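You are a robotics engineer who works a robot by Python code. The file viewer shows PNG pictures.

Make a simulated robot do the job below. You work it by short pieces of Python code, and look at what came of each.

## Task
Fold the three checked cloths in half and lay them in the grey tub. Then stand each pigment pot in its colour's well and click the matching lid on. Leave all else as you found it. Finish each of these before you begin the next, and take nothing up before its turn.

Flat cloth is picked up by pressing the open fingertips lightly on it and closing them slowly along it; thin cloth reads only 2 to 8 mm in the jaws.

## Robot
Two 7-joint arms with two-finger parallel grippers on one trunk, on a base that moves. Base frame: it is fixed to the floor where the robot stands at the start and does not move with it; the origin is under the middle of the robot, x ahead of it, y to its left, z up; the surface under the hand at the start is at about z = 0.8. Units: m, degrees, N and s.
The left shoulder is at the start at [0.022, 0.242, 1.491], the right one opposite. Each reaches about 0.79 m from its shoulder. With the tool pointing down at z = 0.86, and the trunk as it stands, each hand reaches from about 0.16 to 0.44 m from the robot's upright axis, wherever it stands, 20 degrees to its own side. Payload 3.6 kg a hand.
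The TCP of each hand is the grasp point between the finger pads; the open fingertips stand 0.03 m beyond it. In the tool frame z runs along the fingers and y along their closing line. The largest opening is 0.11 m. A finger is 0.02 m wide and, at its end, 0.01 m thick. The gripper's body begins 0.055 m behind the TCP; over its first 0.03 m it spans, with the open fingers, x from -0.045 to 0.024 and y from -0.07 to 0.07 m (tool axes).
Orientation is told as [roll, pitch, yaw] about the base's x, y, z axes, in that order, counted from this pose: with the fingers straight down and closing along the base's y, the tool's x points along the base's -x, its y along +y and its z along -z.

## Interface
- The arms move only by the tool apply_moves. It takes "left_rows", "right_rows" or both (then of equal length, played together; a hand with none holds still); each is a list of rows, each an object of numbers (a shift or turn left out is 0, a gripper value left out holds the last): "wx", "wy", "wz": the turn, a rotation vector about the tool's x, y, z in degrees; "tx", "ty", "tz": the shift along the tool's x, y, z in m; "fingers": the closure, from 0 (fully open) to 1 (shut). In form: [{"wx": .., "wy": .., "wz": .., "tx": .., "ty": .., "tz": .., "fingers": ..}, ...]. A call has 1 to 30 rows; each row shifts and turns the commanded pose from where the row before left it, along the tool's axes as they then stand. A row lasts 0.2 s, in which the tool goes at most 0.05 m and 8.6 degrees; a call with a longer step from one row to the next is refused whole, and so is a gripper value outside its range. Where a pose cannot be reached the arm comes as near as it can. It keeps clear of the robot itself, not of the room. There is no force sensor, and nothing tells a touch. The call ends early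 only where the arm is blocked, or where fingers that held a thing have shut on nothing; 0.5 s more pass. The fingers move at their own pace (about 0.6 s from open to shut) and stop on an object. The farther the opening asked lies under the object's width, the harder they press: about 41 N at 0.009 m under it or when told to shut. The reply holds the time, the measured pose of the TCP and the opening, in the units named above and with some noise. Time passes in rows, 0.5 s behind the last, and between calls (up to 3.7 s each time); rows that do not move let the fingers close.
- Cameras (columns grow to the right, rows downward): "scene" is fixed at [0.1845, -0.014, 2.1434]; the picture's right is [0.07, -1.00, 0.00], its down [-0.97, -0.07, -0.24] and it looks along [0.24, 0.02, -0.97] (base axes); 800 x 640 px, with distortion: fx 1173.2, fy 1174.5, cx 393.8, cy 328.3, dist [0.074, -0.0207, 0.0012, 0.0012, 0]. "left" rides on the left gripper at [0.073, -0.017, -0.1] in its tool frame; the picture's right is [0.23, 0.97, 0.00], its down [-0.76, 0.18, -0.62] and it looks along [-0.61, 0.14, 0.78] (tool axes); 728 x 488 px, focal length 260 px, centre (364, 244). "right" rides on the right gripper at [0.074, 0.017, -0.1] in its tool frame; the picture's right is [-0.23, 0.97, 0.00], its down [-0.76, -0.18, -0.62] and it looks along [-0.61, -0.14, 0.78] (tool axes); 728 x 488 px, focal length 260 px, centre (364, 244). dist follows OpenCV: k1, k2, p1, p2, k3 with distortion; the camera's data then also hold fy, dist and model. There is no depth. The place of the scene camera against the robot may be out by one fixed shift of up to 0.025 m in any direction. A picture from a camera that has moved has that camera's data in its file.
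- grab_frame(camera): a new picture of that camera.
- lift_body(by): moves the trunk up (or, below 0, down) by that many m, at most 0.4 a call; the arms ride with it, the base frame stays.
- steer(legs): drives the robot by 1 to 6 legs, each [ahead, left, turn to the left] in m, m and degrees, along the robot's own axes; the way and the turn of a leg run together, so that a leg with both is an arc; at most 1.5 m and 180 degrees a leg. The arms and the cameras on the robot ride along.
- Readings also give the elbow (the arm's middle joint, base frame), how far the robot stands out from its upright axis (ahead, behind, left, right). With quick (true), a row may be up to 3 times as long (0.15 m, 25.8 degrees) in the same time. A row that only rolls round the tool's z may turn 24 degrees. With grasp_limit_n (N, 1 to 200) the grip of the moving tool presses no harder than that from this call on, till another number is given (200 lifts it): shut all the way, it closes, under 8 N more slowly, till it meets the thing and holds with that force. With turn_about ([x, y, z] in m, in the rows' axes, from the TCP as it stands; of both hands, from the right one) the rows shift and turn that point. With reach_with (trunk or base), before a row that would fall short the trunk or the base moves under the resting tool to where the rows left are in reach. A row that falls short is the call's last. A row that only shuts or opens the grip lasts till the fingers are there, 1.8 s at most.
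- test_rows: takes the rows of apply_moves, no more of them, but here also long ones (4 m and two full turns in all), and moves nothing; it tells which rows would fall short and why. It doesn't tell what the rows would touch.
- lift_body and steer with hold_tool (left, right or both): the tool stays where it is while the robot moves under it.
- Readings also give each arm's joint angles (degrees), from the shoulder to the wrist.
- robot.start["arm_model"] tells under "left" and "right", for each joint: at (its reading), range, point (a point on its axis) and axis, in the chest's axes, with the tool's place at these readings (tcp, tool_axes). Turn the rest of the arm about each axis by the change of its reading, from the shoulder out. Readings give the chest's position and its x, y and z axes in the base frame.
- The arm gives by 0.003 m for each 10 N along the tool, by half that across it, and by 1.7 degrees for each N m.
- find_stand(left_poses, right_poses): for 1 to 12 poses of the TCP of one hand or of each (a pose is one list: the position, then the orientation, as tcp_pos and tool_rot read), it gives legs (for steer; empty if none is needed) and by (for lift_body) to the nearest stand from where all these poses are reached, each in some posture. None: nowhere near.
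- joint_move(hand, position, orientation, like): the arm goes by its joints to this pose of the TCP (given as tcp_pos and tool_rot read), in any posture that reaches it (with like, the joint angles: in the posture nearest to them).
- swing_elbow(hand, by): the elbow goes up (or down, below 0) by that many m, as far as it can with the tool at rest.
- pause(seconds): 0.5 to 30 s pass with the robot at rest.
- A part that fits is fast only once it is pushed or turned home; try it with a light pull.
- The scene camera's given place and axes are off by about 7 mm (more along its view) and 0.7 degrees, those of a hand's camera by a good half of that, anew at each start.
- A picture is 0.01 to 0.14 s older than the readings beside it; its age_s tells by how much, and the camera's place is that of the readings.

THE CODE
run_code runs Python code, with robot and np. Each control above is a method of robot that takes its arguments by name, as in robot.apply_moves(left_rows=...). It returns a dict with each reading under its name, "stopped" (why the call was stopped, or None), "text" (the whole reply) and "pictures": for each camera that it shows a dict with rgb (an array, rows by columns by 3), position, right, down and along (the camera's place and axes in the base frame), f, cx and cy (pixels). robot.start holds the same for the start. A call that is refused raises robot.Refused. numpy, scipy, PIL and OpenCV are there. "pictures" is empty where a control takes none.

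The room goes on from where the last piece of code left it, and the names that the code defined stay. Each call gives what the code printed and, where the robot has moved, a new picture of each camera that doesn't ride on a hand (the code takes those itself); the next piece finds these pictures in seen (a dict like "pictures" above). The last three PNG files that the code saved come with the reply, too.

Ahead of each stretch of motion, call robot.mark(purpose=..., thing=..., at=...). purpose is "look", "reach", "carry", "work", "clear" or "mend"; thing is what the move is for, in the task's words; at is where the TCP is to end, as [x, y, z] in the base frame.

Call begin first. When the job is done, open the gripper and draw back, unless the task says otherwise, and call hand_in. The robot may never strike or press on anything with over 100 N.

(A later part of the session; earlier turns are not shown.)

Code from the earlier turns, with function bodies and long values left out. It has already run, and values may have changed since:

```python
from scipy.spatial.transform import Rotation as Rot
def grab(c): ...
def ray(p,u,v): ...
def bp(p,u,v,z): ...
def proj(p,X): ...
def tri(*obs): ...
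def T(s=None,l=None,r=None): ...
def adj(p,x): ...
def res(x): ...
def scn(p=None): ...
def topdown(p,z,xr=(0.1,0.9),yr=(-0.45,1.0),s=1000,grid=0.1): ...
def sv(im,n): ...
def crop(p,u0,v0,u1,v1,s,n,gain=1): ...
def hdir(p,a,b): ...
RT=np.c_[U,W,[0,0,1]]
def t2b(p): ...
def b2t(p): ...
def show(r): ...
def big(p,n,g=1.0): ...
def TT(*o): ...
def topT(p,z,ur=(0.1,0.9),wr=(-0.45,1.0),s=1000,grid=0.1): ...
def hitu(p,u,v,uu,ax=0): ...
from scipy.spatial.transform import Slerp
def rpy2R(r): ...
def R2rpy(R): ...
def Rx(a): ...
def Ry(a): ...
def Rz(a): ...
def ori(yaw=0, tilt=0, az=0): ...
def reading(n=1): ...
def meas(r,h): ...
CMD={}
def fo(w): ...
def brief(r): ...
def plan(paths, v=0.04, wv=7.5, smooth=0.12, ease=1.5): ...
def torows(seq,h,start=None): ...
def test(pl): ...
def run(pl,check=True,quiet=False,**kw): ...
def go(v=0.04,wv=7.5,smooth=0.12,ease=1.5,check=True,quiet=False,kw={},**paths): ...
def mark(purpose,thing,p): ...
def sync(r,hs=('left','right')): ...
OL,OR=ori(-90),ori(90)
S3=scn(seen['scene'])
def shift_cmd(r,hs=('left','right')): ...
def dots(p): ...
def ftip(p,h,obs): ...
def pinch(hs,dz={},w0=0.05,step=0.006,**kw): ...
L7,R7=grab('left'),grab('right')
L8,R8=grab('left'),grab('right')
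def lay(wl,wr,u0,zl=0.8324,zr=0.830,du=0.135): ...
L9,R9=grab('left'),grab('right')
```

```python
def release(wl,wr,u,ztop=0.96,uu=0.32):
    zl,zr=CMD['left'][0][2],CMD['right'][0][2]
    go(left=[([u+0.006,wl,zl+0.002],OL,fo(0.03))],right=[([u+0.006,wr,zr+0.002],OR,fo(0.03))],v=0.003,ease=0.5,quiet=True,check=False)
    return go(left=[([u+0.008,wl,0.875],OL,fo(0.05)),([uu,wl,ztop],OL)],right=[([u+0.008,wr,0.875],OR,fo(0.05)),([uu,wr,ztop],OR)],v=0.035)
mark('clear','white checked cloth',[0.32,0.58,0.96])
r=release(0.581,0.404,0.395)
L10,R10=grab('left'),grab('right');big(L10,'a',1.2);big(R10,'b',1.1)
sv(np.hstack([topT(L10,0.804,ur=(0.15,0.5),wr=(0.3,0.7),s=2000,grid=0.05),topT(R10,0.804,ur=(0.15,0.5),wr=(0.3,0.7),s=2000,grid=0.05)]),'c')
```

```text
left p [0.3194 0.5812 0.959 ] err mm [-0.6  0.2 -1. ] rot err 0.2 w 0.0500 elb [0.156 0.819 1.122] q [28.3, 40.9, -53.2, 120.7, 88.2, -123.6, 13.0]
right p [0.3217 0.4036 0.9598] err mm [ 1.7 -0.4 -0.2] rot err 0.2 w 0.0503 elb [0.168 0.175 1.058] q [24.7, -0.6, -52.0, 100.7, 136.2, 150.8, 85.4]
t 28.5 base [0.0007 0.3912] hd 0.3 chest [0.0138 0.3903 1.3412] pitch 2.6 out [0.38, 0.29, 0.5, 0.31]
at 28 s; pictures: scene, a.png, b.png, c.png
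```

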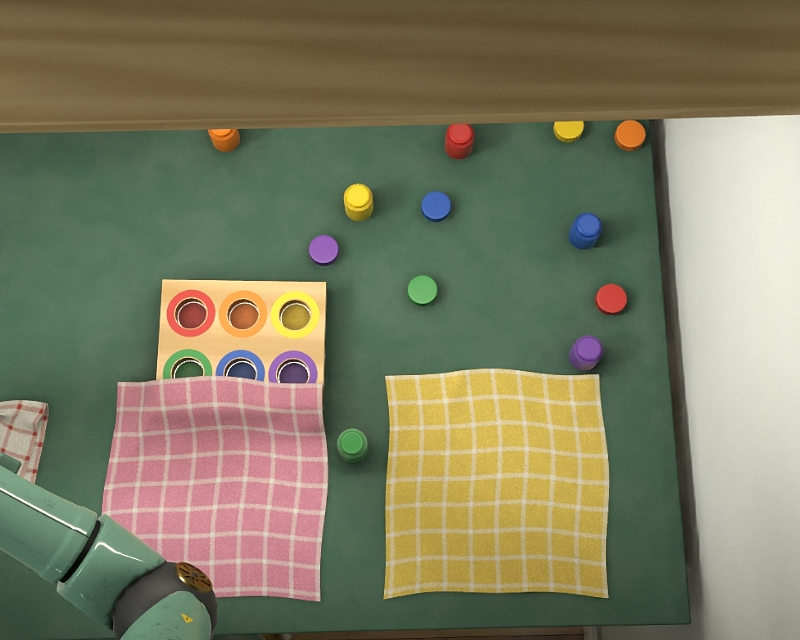

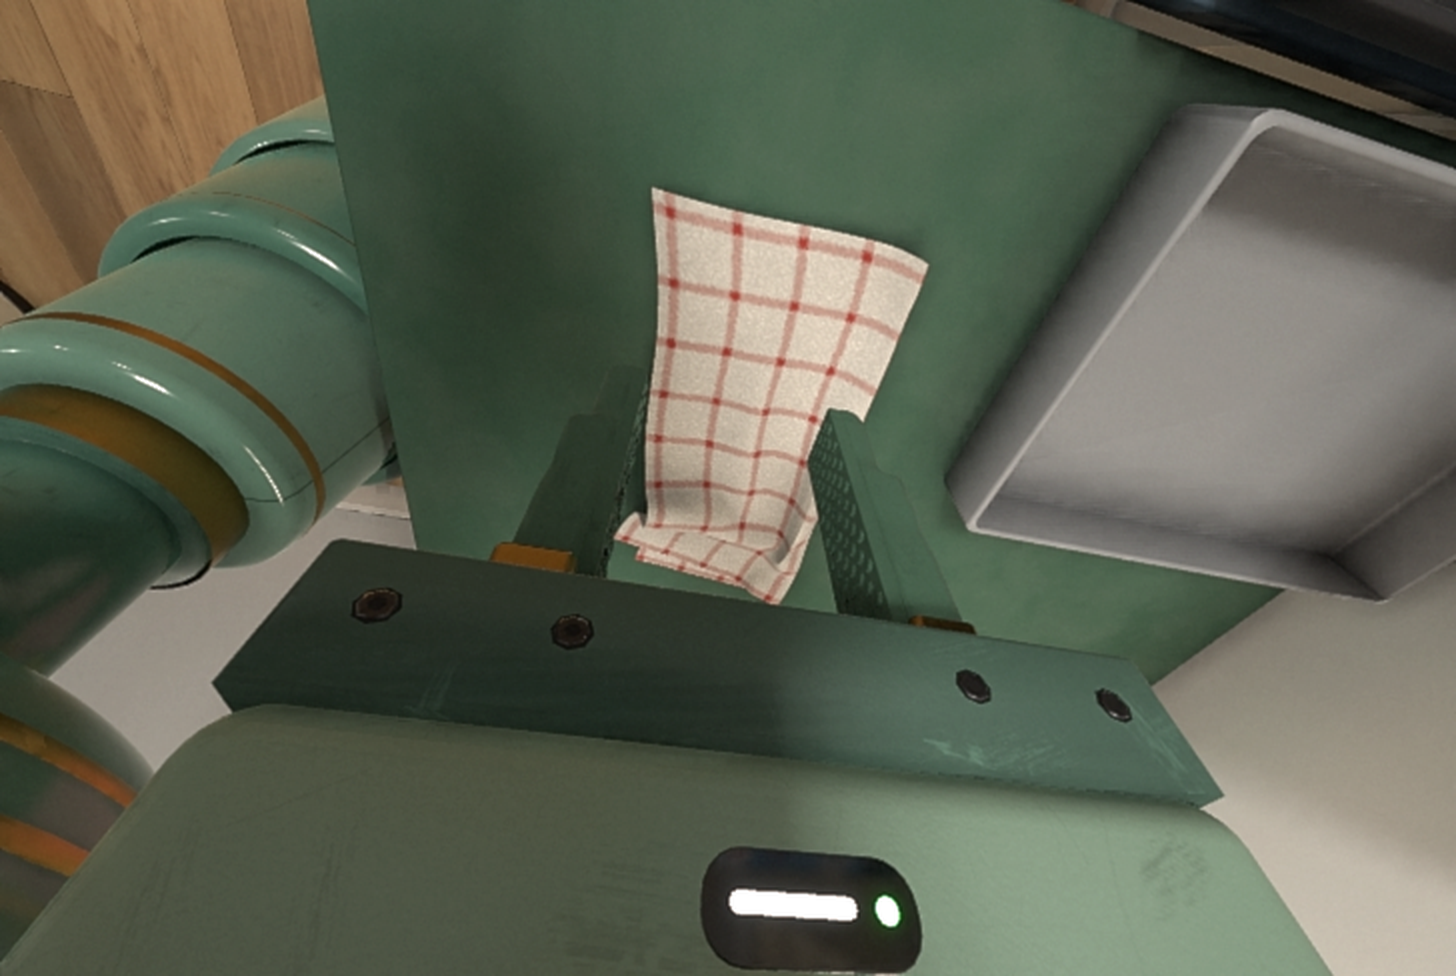

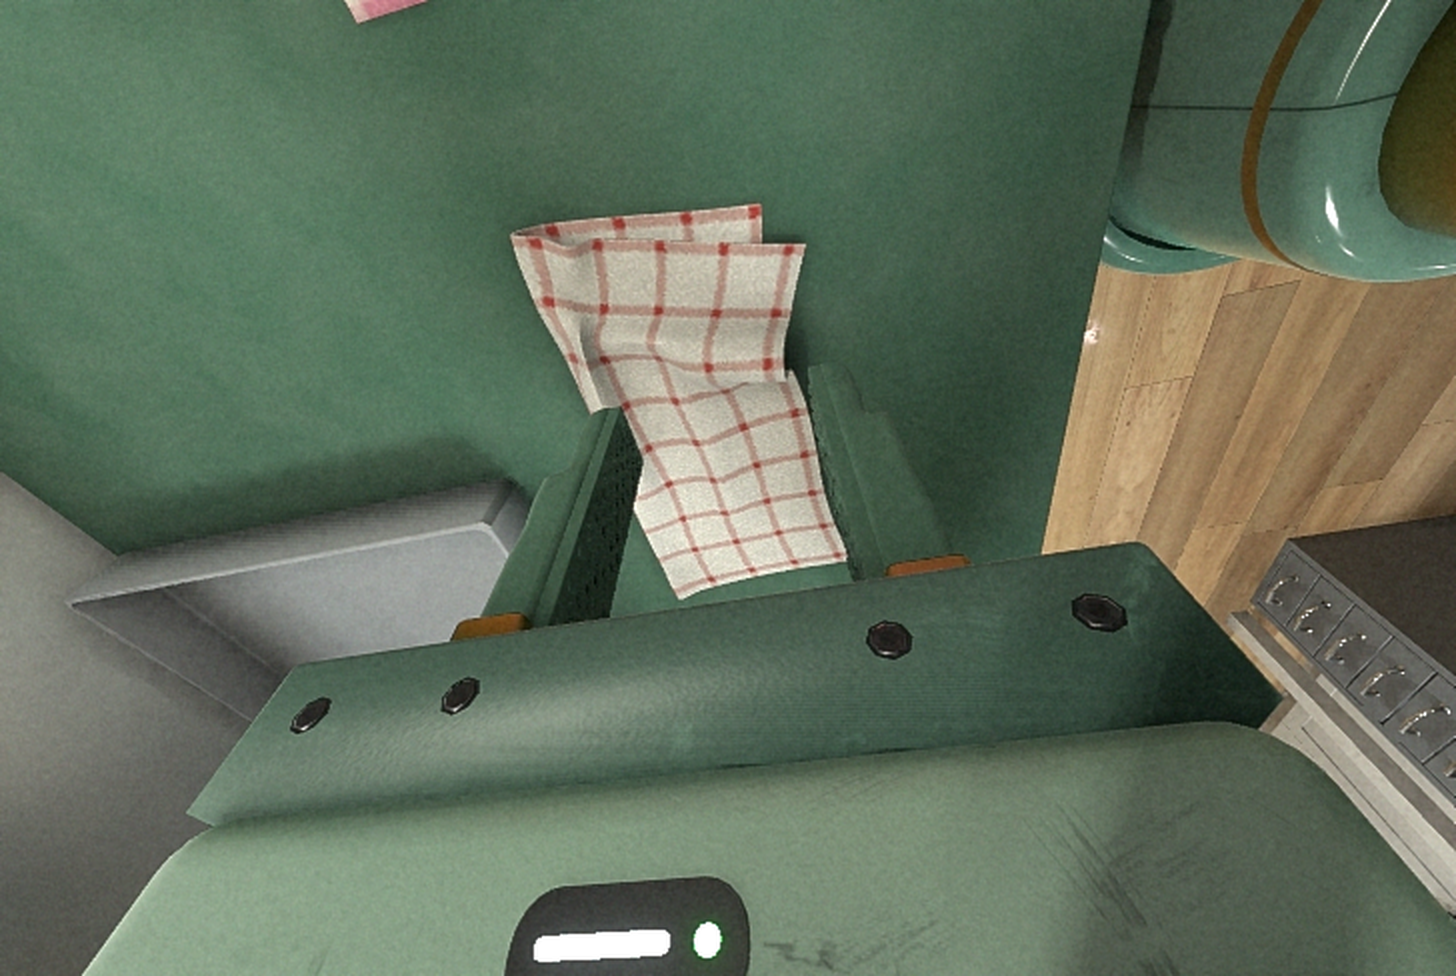

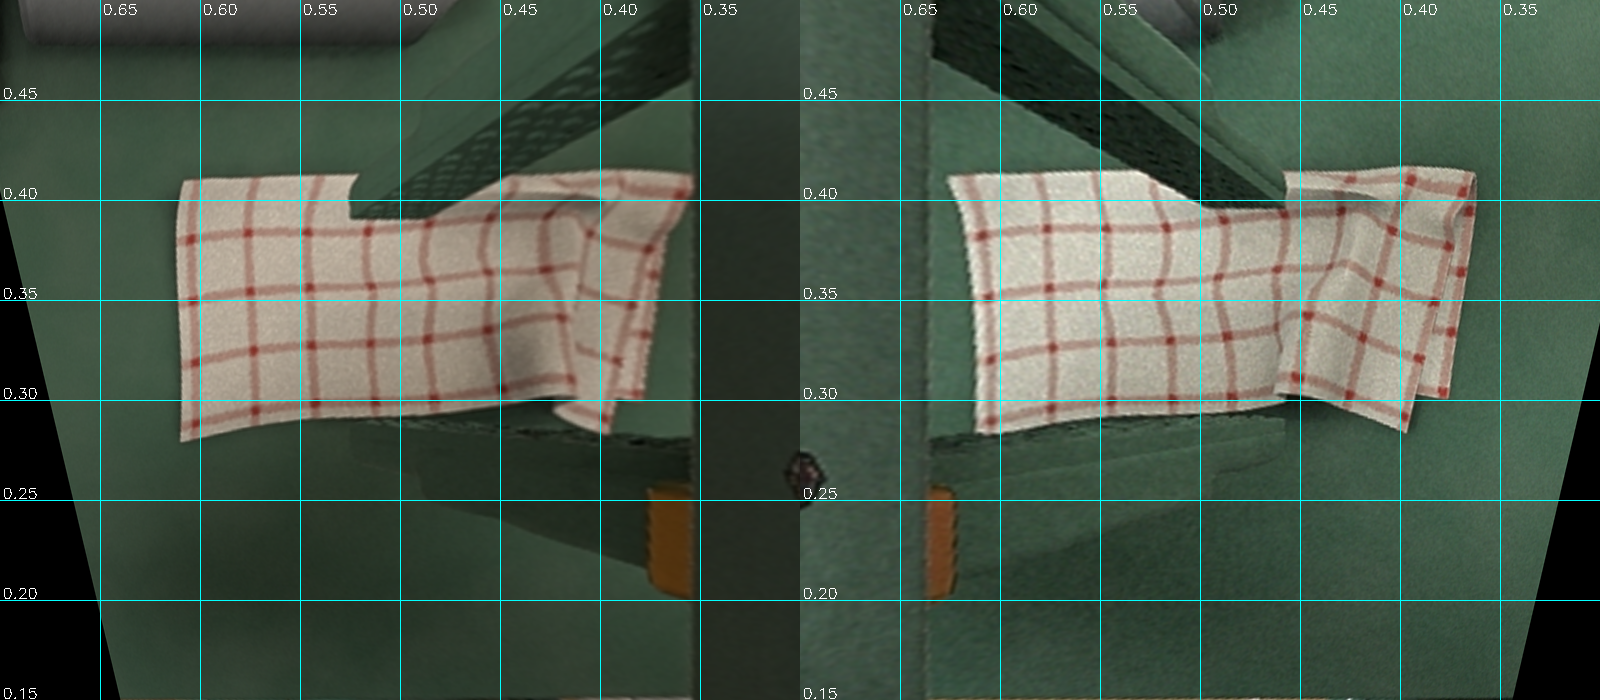

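```python
AM=robot.start['arm_model']
def fk(h,q,full=False):
    m=AM[h];R=np.eye(3);t=np.zeros(3);pts=[];axs=[]
    for i in range(7):
        a=R@np.array(m['axis'][i]);a/=np.linalg.norm(a);p=R@np.array(m['point'][i])+t;pts.append(p);axs.append(a)
        Ri=Rot.from_rotvec(a*np.radians(q[i]-m['at'][i])).as_matrix();R=Ri@R;t=Ri@(t-p)+p
    P=R@np.array(m['tcp'])+t;Rt=R@Rot.from_matrix(np.array(m['tool_axes']).T).as_matrix()
    if full: return P,Rt,np.array(pts),np.array(axs)
    return P,Rt
def chest(r): return b2t(r['chest position']),RT.T@Rot.from_matrix(np.array(r['chest axes']).T).as_matrix()
def ikstep(h,q,P,R,k=0,qn=None,wt=np.ones(7),it=4):
    q=np.array(q,float)
    for i in range(it):
        p,Rt,pts,axs=fk(h,q,True);J=np.r_[np.cross(axs,p-pts).T,axs.T];e=np.r_[P-p,Rot.from_matrix(R@Rt.T).as_rotvec()]
        Wi=np.diag(1/wt);Jp=Wi@J.T@np.linalg.inv(J@Wi@J.T+1e-6*np.eye(6));dq=Jp@e
        if k and i==0: dq+=(np.eye(7)-Jp@J)@(k*np.radians(qn-q))
        q+=np.degrees(np.clip(dq,-0.3,0.3))
    return q
def simline(h,q,C,P1,R1,n=20,**kw):
    p0,R0_=fk(h,q);P1c=C[1].T@(np.array(P1)-C[0]);R1c=C[1].T@R1;sl=Slerp([0,1],Rot.from_matrix([R0_,R1c]))
    for s in np.linspace(0,1,n+1)[1:]: q=ikstep(h,q,p0+(P1c-p0)*s,sl(s).as_matrix(),**kw)
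    return q
C0=(np.array([0,0.3903,1.4911]),Rz(0.3)@Ry(0.4));C1=(np.array([0.0134,0.3901,1.340]),Rz(0.3)@Ry(2.6))
dat=[('left',[15.0,-3.3,-20.5,84.7,45.3,-124.0,64.6],C0,[0.305,0.58,1.02],OL,[6.7,26.5,-36.2,107.1,64.3,-117.2,-11.4]),
('right',[11.3,-0.2,2.5,84.0,139.9,117.1,138.0],C0,[0.303,0.405,1.02],OR,[12.5,-4.9,-46.3,87.2,142.5,123.3,94.6]),
('left',[18.1,34.7,-55.3,101.8,62.9,-99.2,-7.9],C1,[0.26,0.581,0.965],OL,[22.8,45.4,-55.5,132.4,85.9,-124.7,20.8]),
('right',[12.0,-4.8,-46.1,82.2,147.0,112.2,99.7],C1,[0.26,0.404,0.963],OR,[23.4,4.2,-61.7,111.1,136.4,155.3,93.9]),
('left',[22.8,45.4,-55.5,132.4,85.9,-124.7,20.8],C1,[0.395,0.581,0.838],OL,[28.7,27.8,-53.1,85.6,68.1,-98.9,-17.3]),
('right',[23.4,4.2,-61.7,111.1,136.4,155.3,93.9],C1,[0.395,0.404,0.836],OR,[26.0,-10.0,-40.0,63.0,154.6,105.6,96.6])]
for h,q,C,P,R,qt in dat: print(h,np.round(simline(h,q,C,P,R),1),qt)
```

```text
left [   7.    26.2  -36.4  106.8   64.6 -117.6  -10.9] [6.7, 26.5, -36.2, 107.1, 64.3, -117.2, -11.4]
right [ 11.5  -5.4 -44.8  87.6 141.2 123.3  93. ] [12.5, -4.9, -46.3, 87.2, 142.5, 123.3, 94.6]
left [  22.9   45.2  -55.2  132.1   86.7 -125.5   20.9] [22.8, 45.4, -55.5, 132.4, 85.9, -124.7, 20.8]
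right [ 24.8   4.8 -63.1 111.  138.8 154.3  96.6] [23.4, 4.2, -61.7, 111.1, 136.4, 155.3, 93.9]
left [ 28.3  27.3 -52.2  85.3  67.5 -99.5 -17.9] [28.7, 27.8, -53.1, 85.6, 68.1, -98.9, -17.3]
right [ 24.  -12.3 -35.2  63.1 149.2 106.   93.5] [26.0, -10.0, -40.0, 63.0, 154.6, 105.6, 96.6]
at 28 s; pictures: none, as the robot has not moved
```

```python
def simpath(h,q,C,wps,n=10,verbose=True):
    out=[]
    for P,R in wps:
        q=simline(h,q,C,P,R,n=n);p,Rt,pts,axs=fk(h,q,True);e=np.linalg.norm(C[0]+C[1]@p-P)
        out.append((q,C[0]+C[1]@pts[3],e))
        if verbose: print('  ',h,np.round(P,3),'q',np.round(q),'elb',np.round(out[-1][1],3),'err %.3f'%e)
    return out
def fold_wps(w,R): return [([0.305,w,0.92],R),([0.305,w,0.83],R),([0.25,w,0.965],R),([0.385,w,0.838],R),([0.32,w,0.96],R)]
for wb,hd in[(0.075,0),(0.03,0),(0.075,-15)]:
    print(wb,hd);C=(np.array([0.0134,wb,1.34]),Rz(hd)@Ry(2.6))
    simpath('left',r['left_joint angles'],C,fold_wps(-0.065,OL))
    simpath('right',r['right_joint angles'],C,fold_wps(-0.238,OR))
```

```text
0.075 0
   left [ 0.305 -0.065  0.92 ] q [  38.  -15.  -72.   71.   69. -119.   24.] elb [0.21  0.208 1.104] err 0.000
   left [ 0.305 -0.065  0.83 ] q [ 36. -19. -78.  51.  57. -93.   8.] elb [0.196 0.19  1.104] err 0.000
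   left [ 0.25  -0.065  0.965] q [  33.  -15.  -72.   87.   79. -139.   43.] elb [0.188 0.21  1.089] err 0.000
   left [ 0.385 -0.065  0.838] q [ 47. -31. -71.  18.  58. -78. -14.] elb [0.218 0.132 1.166] err 0.003
   left [ 0.32  -0.065  0.96 ] q [  39.  -17.  -66.   74.   74. -129.   27.] elb [0.214 0.202 1.111] err 0.000
   right [ 0.305 -0.238  0.92 ] q [ -4.  32.  -8. 117. 165. 129.  65.] elb [ 0.033 -0.327  1.07 ] err 0.000
   right [ 0.305 -0.238  0.83 ] q [ -6.  21.  -6. 101. 164. 110.  64.] elb [ 0.019 -0.276  1.046] err 0.000
   right [ 0.25  -0.238  0.965] q [-13.  38.  -4. 133. 166. 136.  67.] elb [-0.007 -0.357  1.093] err 0.000
   right [ 0.385 -0.238  0.838] q [ 10.  20.  -9.  87. 164. 111.  62.] elb [ 0.098 -0.267  1.05 ] err 0.000
   right [ 0.32  -0.238  0.96 ] q [  2.  36. -10. 120. 165. 138.  64.] elb [ 0.06  -0.347  1.084] err 0.000
0.03 0
   left [ 0.305 -0.065  0.92 ] q [  36.   -7.  -71.   82.   72. -123.   26.] elb [0.209 0.207 1.088] err 0.000
   left [ 0.305 -0.065  0.83 ] q [ 34.  -9. -76.  65.  59. -99.  11.] elb [0.196 0.196 1.083] err 0.000
   left [ 0.25  -0.065  0.965] q [  32.   -7.  -72.   97.   85. -144.   48.] elb [0.191 0.207 1.077] err 0.000
   left [ 0.385 -0.065  0.838] q [ 42. -16. -69.  44.  59. -91.  -5.] elb [0.226 0.159 1.12 ] err 0.000
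   left [ 0.32  -0.065  0.96 ] q [  37.   -9.  -65.   85.   79. -135.   31.] elb [0.213 0.198 1.094] err 0.000
   right [ 0.305 -0.238  0.92 ] q [ -1.  29. -16. 119. 159. 132.  69.] elb [ 0.045 -0.357  1.062] err 0.000
   right [ 0.305 -0.238  0.83 ] q [ -5.  19. -12. 103. 160. 112.  69.] elb [ 0.024 -0.306  1.041] err 0.000
   right [ 0.25  -0.238  0.965] q [ -8.  36. -14. 135. 159. 141.  72.] elb [ 0.015 -0.39   1.082] err 0.000
   right [ 0.385 -0.238  0.838] q [ 10.  16. -14.  88. 161. 113.  66.] elb [ 0.101 -0.292  1.044] err 0.000
   right [ 0.32  -0.238  0.96 ] q [  6.  33. -18. 121. 160. 142.  67.] elb [ 0.076 -0.374  1.075] err 0.000
0.075 -15
   left [ 0.305 -0.065  0.92 ] q [  36.   -2.  -67.   85.   73. -124.   37.] elb [0.26  0.22  1.086] err 0.000
   left [ 0.305 -0.065  0.83 ] q [  34.   -4.  -72.   68.   59. -100.   21.] elb [0.244 0.212 1.079] err 0.000
   left [ 0.25  -0.065  0.965] q [  33.   -4.  -68.   97.   85. -143.   58.] elb [0.244 0.214 1.078] err 0.000
   left [ 0.385 -0.065  0.838] q [ 41.  -7. -65.  53.  60. -95.   7.] elb [0.27  0.189 1.106] err 0.000
   left [ 0.32  -0.065  0.96 ] q [  37.   -3.  -62.   88.   81. -136.   42.] elb [0.265 0.213 1.092] err 0.000
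   right [ 0.305 -0.238  0.92 ] q [ 16.  25. -26. 105. 161. 131.  58.] elb [ 0.026 -0.302  1.064] err 0.000
   right [ 0.305 -0.238  0.83 ] q [ 11.  16. -21.  89. 161. 111.  59.] elb [ 0.017 -0.253  1.043] err 0.000
   right [ 0.25  -0.238  0.965] q [ 11.  34. -26. 122. 161. 142.  59.] elb [-0.011 -0.338  1.08 ] err 0.000
   right [ 0.385 -0.238  0.838] q [ 25.   9. -21.  70. 161. 108.  57.] elb [ 0.098 -0.237  1.063] err 0.000
   right [ 0.32  -0.238  0.96 ] q [ 22.  27. -29. 107. 160. 140.  56.] elb [ 0.051 -0.318  1.079] err 0.000
at 28 s; pictures: none, as the robot has not moved
```

```python
def lim(h): return np.array(AM[h]['range'])
def swivel_scan(h,q,C,P,R,step=0.04,n=60):
    Pc=C[1].T@(np.array(P)-C[0]);Rc=C[1].T@R;q=simline(h,q,C,P,R);out=[]
    for sg in(1,-1):
        qq=q.copy();nv0=None;l=[]
        for i in range(n):
            p,Rt,pts,axs=fk(h,qq,True);J=np.r_[np.cross(axs,p-pts).T,axs.T];nv=np.linalg.svd(J)[2][-1]
            nv=nv*np.sign(nv[2])*sg if nv0 is None else nv*np.sign(nv@nv0);nv0=nv
            m=np.min(np.minimum(qq-lim(h)[:,0],lim(h)[:,1]-qq));l.append((qq.copy(),C[0]+C[1]@pts[3],m))
            qq=ikstep(h,qq+np.degrees(nv*step),Pc,Rc,it=2)
        out=l[::-1]+out
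        if sg==1: out=out[::-1]
    return out
def fold_wps2(w,R): return [([0.305,w,0.90],R),([0.305,w,0.83],R),([0.365,w,0.962],R),([0.23,w,0.838],R),([0.28,w,0.89],R)]
for wb,hd in[(0.075,0),(0.075,-8),(0.075,-15),(0.10,-15)]:
    print(wb,hd);C=(np.array([0.0134,wb,1.34]),Rz(hd)@Ry(2.6))
    simpath('left',r['left_joint angles'],C,fold_wps2(-0.065,OL))
    simpath('right',r['right_joint angles'],C,fold_wps2(-0.238,OR))
C=(np.array([0.0134,0.075,1.34]),Ry(2.6))
for q,e,m in swivel_scan('right',r['right_joint angles'],C,[0.365,-0.238,0.962],OR)[::6]: print(np.round(q),np.round(e,3),round(m))
```

```text
0.075 0
   left [ 0.305 -0.065  0.9  ] q [  37.  -16.  -72.   68.   65. -114.   20.] elb [0.204 0.206 1.101] err 0.000
   left [ 0.305 -0.065  0.83 ] q [ 36. -19. -77.  51.  57. -94.   8.] elb [0.195 0.189 1.103] err 0.000
   left [ 0.365 -0.065  0.962] q [  45.  -18.  -65.   64.   73. -121.   19.] elb [0.237 0.194 1.136] err 0.000
   left [ 0.23  -0.065  0.838] q [  28.  -14.  -81.   68.   56. -104.   22.] elb [0.165 0.213 1.075] err 0.000
   left [ 0.28  -0.065  0.89 ] q [  34.  -15.  -75.   71.   64. -114.   22.] elb [0.192 0.211 1.091] err 0.000
   right [ 0.305 -0.238  0.9  ] q [ -4.  30.  -8. 114. 165. 124.  65.] elb [ 0.028 -0.318  1.065] err 0.000
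   right [ 0.305 -0.238  0.83 ] q [ -6.  22.  -7. 101. 165. 110.  65.] elb [ 0.02  -0.279  1.047] err 0.000
   right [ 0.365 -0.238  0.962] q [ 12.  35. -15. 111. 166. 137.  63.] elb [ 0.102 -0.339  1.087] err 0.000
   right [ 0.23  -0.238  0.838] q [-21.  22.  -2. 114. 165. 108.  66.] elb [-0.054 -0.283  1.062] err 0.000
   right [ 0.28  -0.238  0.89 ] q [-10.  28.  -6. 117. 164. 122.  66.] elb [ 0.001 -0.313  1.064] err 0.000
0.075 -8
   left [ 0.305 -0.065  0.9  ] q [  36.   -9.  -69.   75.   67. -117.   27.] elb [0.229 0.214 1.09 ] err 0.000
   left [ 0.305 -0.065  0.83 ] q [ 35. -11. -73.  60.  58. -98.  15.] elb [0.219 0.203 1.088] err 0.000
   left [ 0.365 -0.065  0.962] q [  44.  -10.  -62.   73.   77. -126.   27.] elb [0.264 0.204 1.121] err 0.000
   left [ 0.23  -0.065  0.838] q [  28.   -9.  -78.   74.   57. -106.   28.] elb [0.19  0.219 1.067] err 0.000
   left [ 0.28  -0.065  0.89 ] q [  33.   -8.  -71.   77.   65. -117.   29.] elb [0.217 0.218 1.081] err 0.000
   right [ 0.305 -0.238  0.9  ] q [  6.  27. -18. 108. 163. 126.  61.] elb [ 0.025 -0.305  1.059] err 0.000
   right [ 0.305 -0.238  0.83 ] q [  3.  19. -15.  95. 163. 111.  62.] elb [ 0.018 -0.267  1.043] err 0.000
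   right [ 0.365 -0.238  0.962] q [ 22.  29. -24. 104. 163. 138.  58.] elb [ 0.096 -0.323  1.086] err 0.000
   right [ 0.23  -0.238  0.838] q [-11.  23. -11. 110. 163. 111.  64.] elb [-0.056 -0.276  1.051] err 0.000
   right [ 0.28  -0.238  0.89 ] q [  1.  27. -16. 111. 162. 124.  62.] elb [-0.001 -0.302  1.057] err 0.000
0.075 -15
   left [ 0.305 -0.065  0.9  ] q [  34.   -3.  -67.   82.   69. -119.   33.] elb [0.252 0.219 1.082] err 0.000
   left [ 0.305 -0.065  0.83 ] q [  33.   -4.  -71.   68.   59. -101.   21.] elb [0.241 0.211 1.078] err 0.000
   left [ 0.365 -0.065  0.962] q [  43.   -3.  -60.   81.   80. -129.   34.] elb [0.288 0.211 1.111] err 0.000
   left [ 0.23  -0.065  0.838] q [  27.   -4.  -75.   79.   57. -108.   33.] elb [0.212 0.222 1.06 ] err 0.000
   left [ 0.28  -0.065  0.89 ] q [  32.   -3.  -69.   83.   67. -119.   35.] elb [0.24  0.222 1.074] err 0.000
   right [ 0.305 -0.238  0.9  ] q [ 14.  23. -25. 102. 161. 127.  58.] elb [ 0.022 -0.291  1.058] err 0.000
   right [ 0.305 -0.238  0.83 ] q [ 11.  16. -21.  89. 162. 111.  59.] elb [ 0.017 -0.255  1.043] err 0.000
   right [ 0.365 -0.238  0.962] q [ 29.  23. -30.  96. 161. 138.  55.] elb [ 0.091 -0.306  1.088] err 0.000
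   right [ 0.23  -0.238  0.838] q [ -3.  22. -19. 105. 162. 113.  61.] elb [-0.058 -0.267  1.045] err 0.000
   right [ 0.28  -0.238  0.89 ] q [  9.  24. -23. 105. 161. 125.  59.] elb [-0.004 -0.29   1.054] err 0.000
0.1 -15
   left [ 0.305 -0.065  0.9  ] q [  36.   -7.  -67.   75.   67. -117.   31.] elb [0.251 0.219 1.09 ] err 0.000
   left [ 0.305 -0.065  0.83 ] q [ 35.  -9. -71.  60.  58. -98.  19.] elb [0.24  0.209 1.089] err 0.000
   left [ 0.365 -0.065  0.962] q [  44.   -7.  -61.   75.   78. -126.   32.] elb [0.285 0.211 1.12 ] err 0.000
   left [ 0.23  -0.065  0.838] q [  29.   -8.  -76.   72.   57. -106.   32.] elb [0.211 0.221 1.069] err 0.000
   left [ 0.28  -0.065  0.89 ] q [  34.   -7.  -69.   77.   65. -116.   33.] elb [0.239 0.222 1.082] err 0.000
   right [ 0.305 -0.238  0.9  ] q [ 14.  25. -23. 100. 163. 126.  56.] elb [ 0.019 -0.275  1.062] err 0.000
   right [ 0.305 -0.238  0.83 ] q [ 11.  17. -19.  88. 164. 110.  57.] elb [ 0.017 -0.239  1.046] err 0.000
   right [ 0.365 -0.238  0.962] q [ 29.  24. -28.  95. 163. 136.  53.] elb [ 0.087 -0.29   1.092] err 0.000
   right [ 0.23  -0.238  0.838] q [ -3.  23. -16. 103. 164. 112.  58.] elb [-0.059 -0.249  1.048] err 0.000
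   right [ 0.28  -0.238  0.89 ] q [  9.  25. -21. 104. 163. 124.  56.] elb [-0.006 -0.273  1.057] err 0.000
[ 57.  63. -83. 111. 220.  87. 115.] [ 0.172 -0.432  1.246] -56
[ 50.  62. -74. 111. 217.  92. 112.] [ 0.163 -0.43   1.231] -53
[ 43.  61. -64. 111. 213.  96. 108.] [ 0.155 -0.427  1.214] -49
[ 36.  59. -56. 111. 208. 101. 104.] [ 0.146 -0.422  1.197] -44
[ 30.  56. -47. 111. 203. 106.  99.] [ 0.138 -0.415  1.179] -39
[ 25.  53. -40. 111. 198. 112.  94.] [ 0.129 -0.406  1.161] -34
[ 20.  50. -33. 111. 192. 118.  88.] [ 0.121 -0.394  1.143] -28
[ 17.  45. -27. 111. 185. 123.  81.] [ 0.114 -0.38   1.125] -21
[ 14.  41. -21. 111. 177. 129.  74.] [ 0.108 -0.365  1.108] -13
[ 12.  37. -17. 111. 170. 135.  66.] [ 0.104 -0.348  1.094] -6
[ 11.  33. -13. 111. 163. 139.  60.] [ 0.101 -0.333  1.083] 1
[ 10.  29.  -9. 111. 155. 144.  52.] [ 0.098 -0.315  1.071] 9
[ 10.  25.  -6. 111. 147. 150.  44.] [ 0.096 -0.297  1.062] 14
[  9.  21.  -3. 111. 138. 154.  36.] [ 0.096 -0.279  1.054] 10
[  9.  17.   0. 111. 130. 159.  27.] [ 0.096 -0.26   1.047] 5
[  9.  14.   3. 111. 121. 163.  19.] [ 0.097 -0.242  1.042] 1
[ 10.  10.   6. 111. 112. 168.  10.] [ 0.099 -0.223  1.038] -4
[ 10.   6.   9. 111. 104. 171.   2.] [ 0.102 -0.203  1.036] -7
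[ 11.   0.  13. 111.  95. 173.  -7.] [ 0.108 -0.176  1.035] -9
[ 13.  -7.  19. 111.  92. 166. -10.] [ 0.118 -0.136  1.039] -2
at 28 s; pictures: none, as the robot has not moved
```

```python
mark('reach','pink checked cloth',[0.305,0.265,0.83])
r=robot.steer(legs=[[-0.003,-0.316,0]]);sync(r);brief(r)
L11,R11=grab('left'),grab('right')
sv(np.hstack([topT(L11,0.803,ur=(0.12,0.5),wr=(-0.02,0.38),s=2000,grid=0.05),topT(R11,0.803,ur=(0.12,0.5),wr=(-0.02,0.38),s=2000,grid=0.05)]),'a')
sv(topT(S3,0.797,ur=(0.12,0.5),wr=(-0.38,0.38),s=2000,grid=0.05),'b')
```

```text
left p [0.3182 0.2558 0.9588] err mm [0. 0. 0.] rot err 0.0 w 0.0500 elb [0.156 0.493 1.122] q [28.4, 40.9, -53.2, 120.6, 88.3, -123.7, 13.0]
right p [0.3193 0.0781 0.9594] err mm [0. 0. 0.] rot err 0.0 w 0.0503 elb [ 0.165 -0.15   1.058] q [24.6, -0.6, -52.0, 100.7, 136.3, 150.8, 85.4]
t 31.0 base [-0.0046  0.0645] hd 0.2 chest [0.0119 0.0657 1.3412] pitch 2.6 out [0.38, 0.29, 0.5, 0.31]
at 31 s; pictures: scene, a.png, b.png
```

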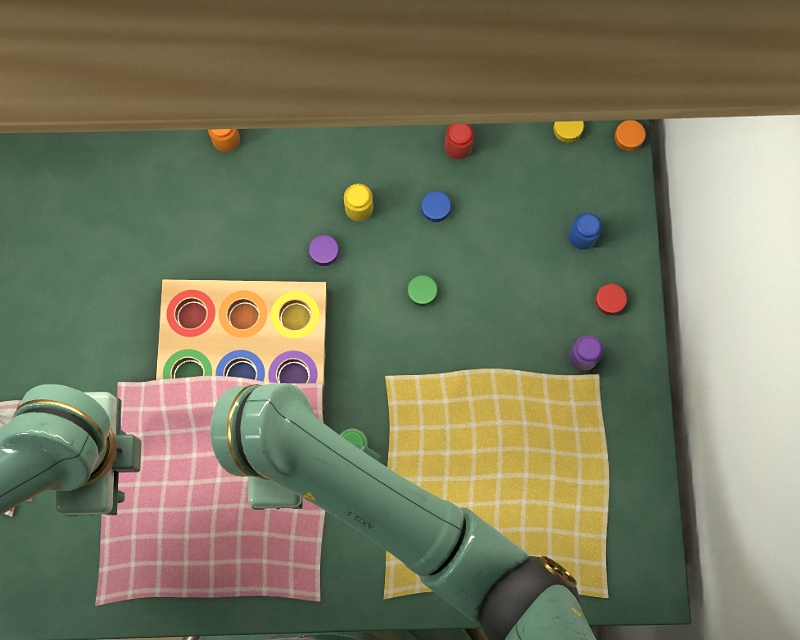

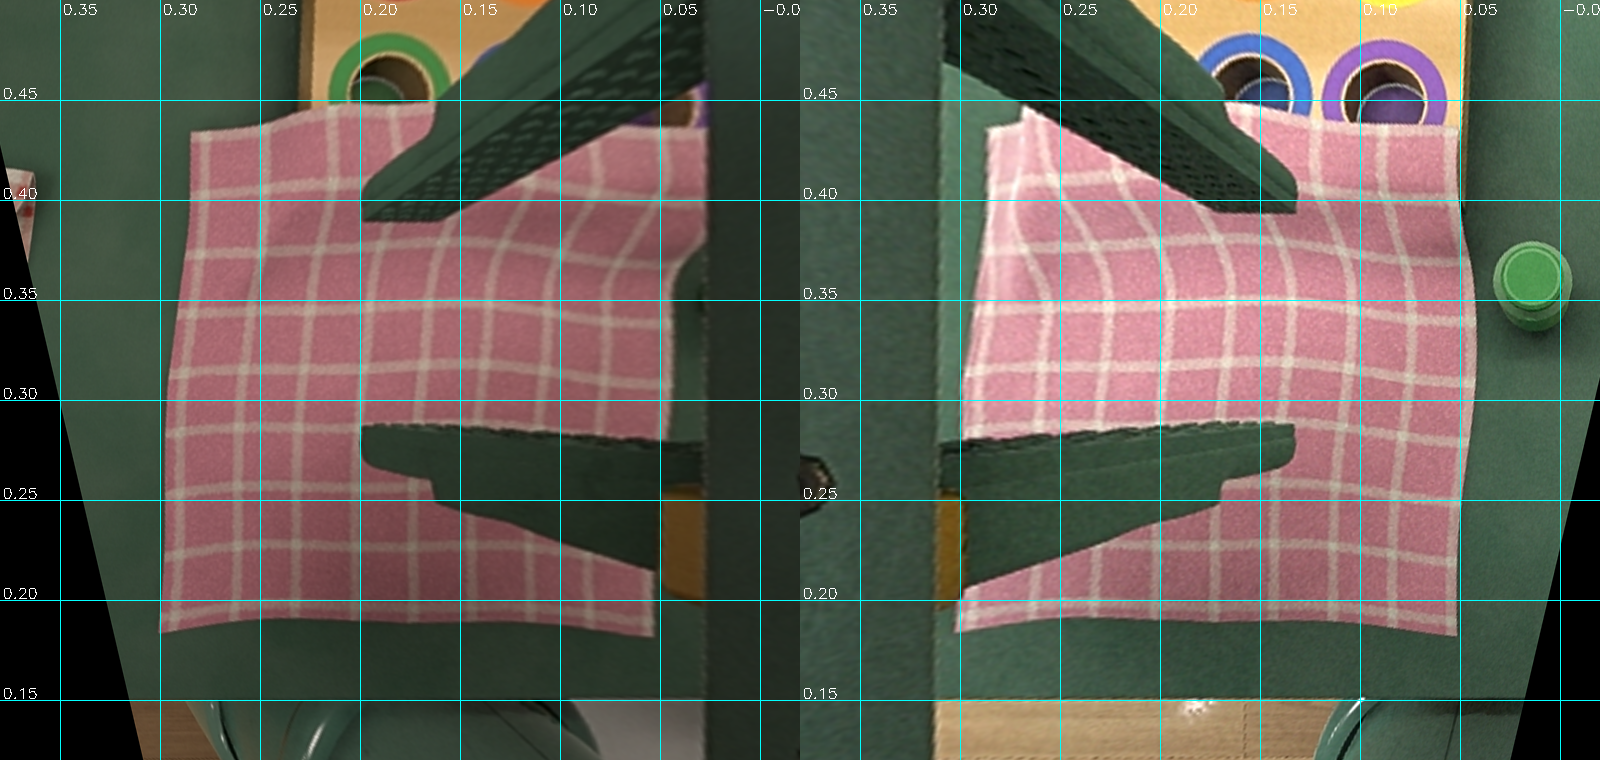

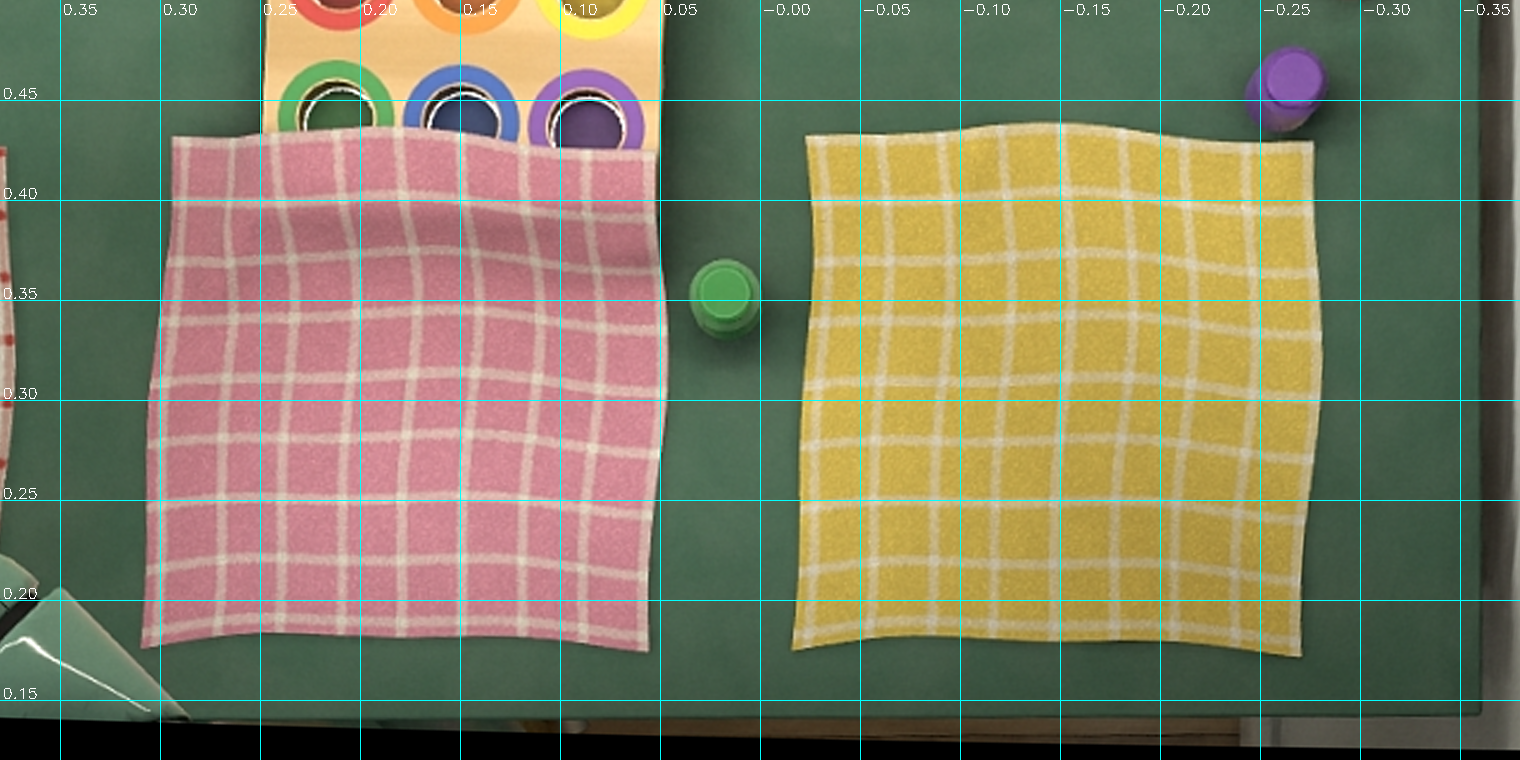

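```python
ZL,ZR=0.8324,0.830
def touch(pl_,pr_,press=0.003):
    return go(left=[([*pl_,ZL+0.012],OL,fo(0.05)),([*pl_,ZL-press],OL)],right=[([*pr_,ZR+0.012],OR,fo(0.05)),([*pr_,ZR-press],OR)],v=[0.035,0.008],smooth=0.05)
print(test(plan({'left':[([0.235,0.258,0.838],OL)],'right':[([0.235,0.081,0.836],OR)]})))
r=touch([0.316,0.257],[0.312,0.082])
L12,R12=grab('left'),grab('right');big(L12,'a',1.1);big(R12,'b',1.0)
```

```text
every row is in reach
left p [0.3166 0.2572 0.8322] err mm [0.6 0.2 2.8] rot err 0.2 w 0.0500 elb [0.124 0.463 1.085] q [18.9, 34.2, -54.5, 100.0, 63.6, -99.2, -9.5]
right p [0.3119 0.0823 0.8299] err mm [-0.1  0.3  2.9] rot err 0.1 w 0.0503 elb [ 0.112 -0.126  1.042] q [14.0, -5.4, -46.4, 79.6, 148.4, 111.3, 100.5]
t 32.7 base [-0.0046  0.0648] hd 0.2 chest [0.0109 0.065  1.3416] pitch 2.5 out [0.38, 0.29, 0.47, 0.3]
at 33 s; pictures: scene, a.png, b.png
```

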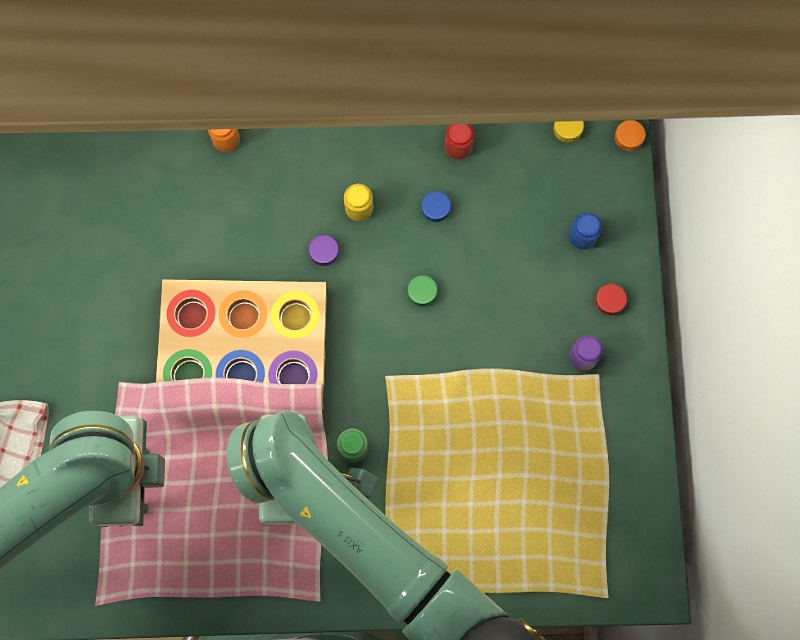

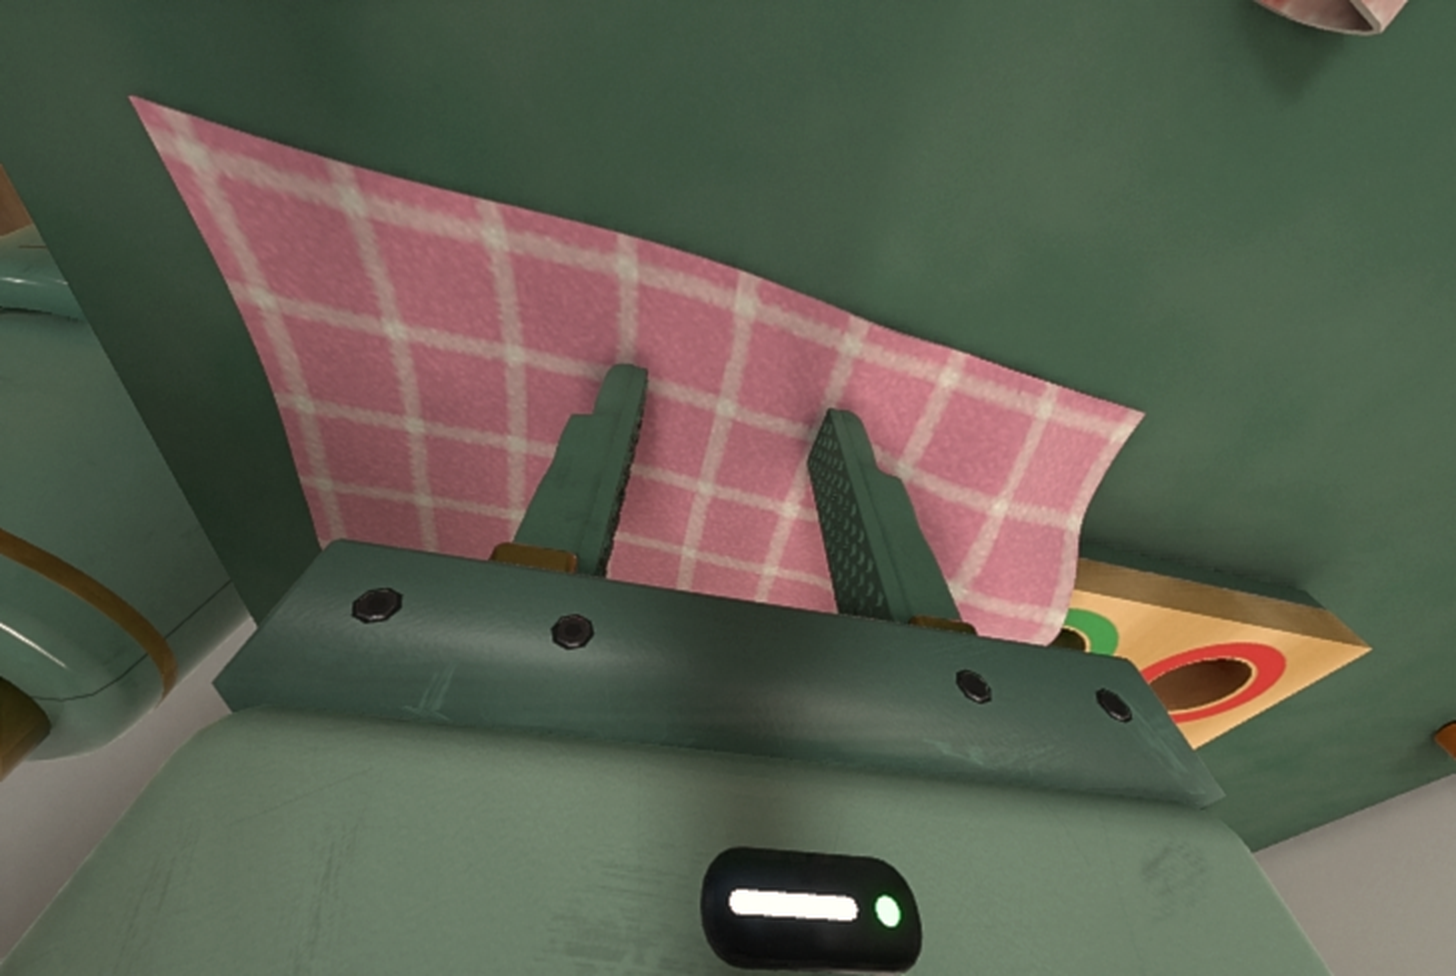

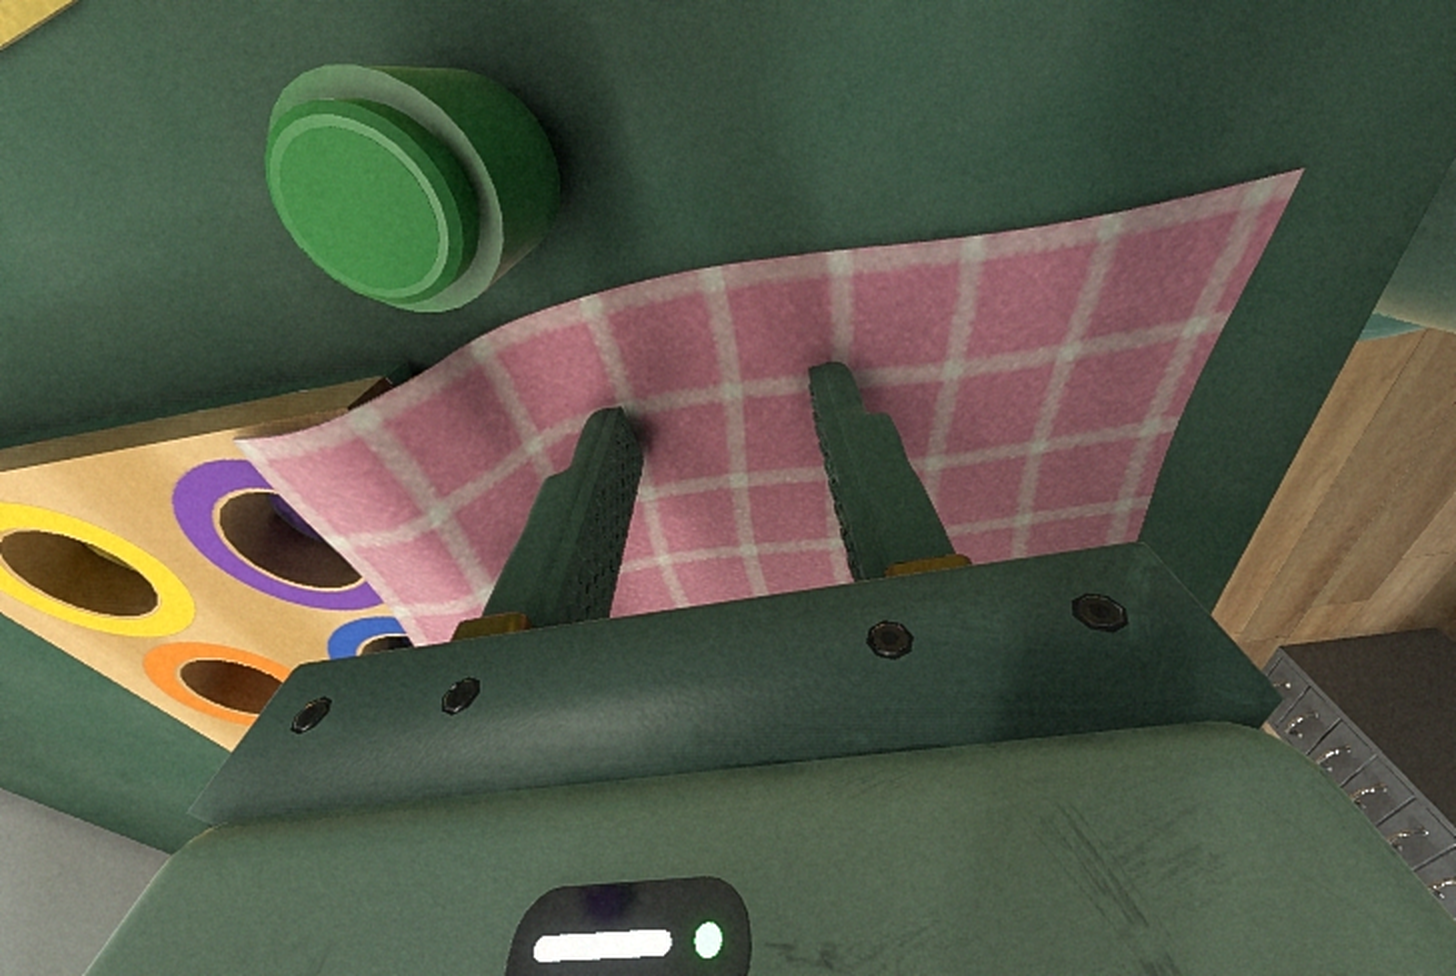

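```python
print(b2t(bp(R12,395/2,378/2,0.824)))
mark('work','pink checked cloth',[0.228,0.268,0.838])
r=pinch(['left','right'])
if min(r['left_width'],r['right_width'])>0.001:
    r=go(left=[([0.316,0.259,0.862],OL),([0.335,0.268,0.93],OL),([0.358,0.268,0.962],OL)],right=[([0.312,0.082,0.860],OR),([0.334,0.089,0.928],OR),([0.358,0.089,0.960],OR)],v=0.022)
L13,R13=grab('left'),grab('right');big(L13,'a',1.1);big(R13,'b',1.0)
```

```text
[0.3796 0.0434 0.824 ]
left p [0.3169 0.2568 0.8326] err mm [ 0.9 -0.2  3.2] rot err 0.3 w 0.0071 elb [0.124 0.463 1.085] q [18.9, 34.2, -54.6, 100.2, 63.2, -99.1, -9.4]
right p [0.3119 0.0824 0.8299] err mm [-0.1  0.4  2.9] rot err 0.3 w 0.0054 elb [ 0.112 -0.126  1.042] q [13.8, -5.4, -46.4, 79.8, 148.1, 111.3, 100.5]
t 40.7 base [-0.0046  0.0648] hd 0.2 chest [0.0109 0.0651 1.3414] pitch 2.5 out [0.38, 0.29, 0.47, 0.3]
left p [0.3581 0.2669 0.9629] err mm [ 0.1 -1.1  0.9] rot err 0.4 w 0.0020 elb [0.173 0.488 1.127] q [31.9, 39.4, -50.9, 113.6, 90.1, -123.0, 6.7]
right p [0.3572 0.0892 0.9603] err mm [-0.8  0.2  0.3] rot err 0.2 w 0.0020 elb [ 0.191 -0.134  1.073] q [29.8, -3.4, -50.5, 91.6, 143.1, 143.8, 88.6]
t 42.9 base [-0.0046  0.0648] hd 0.2 chest [0.0117 0.0657 1.3408] pitch 2.6 out [0.42, 0.29, 0.5, 0.3]
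at 43 s; pictures: scene, a.png, b.png
```

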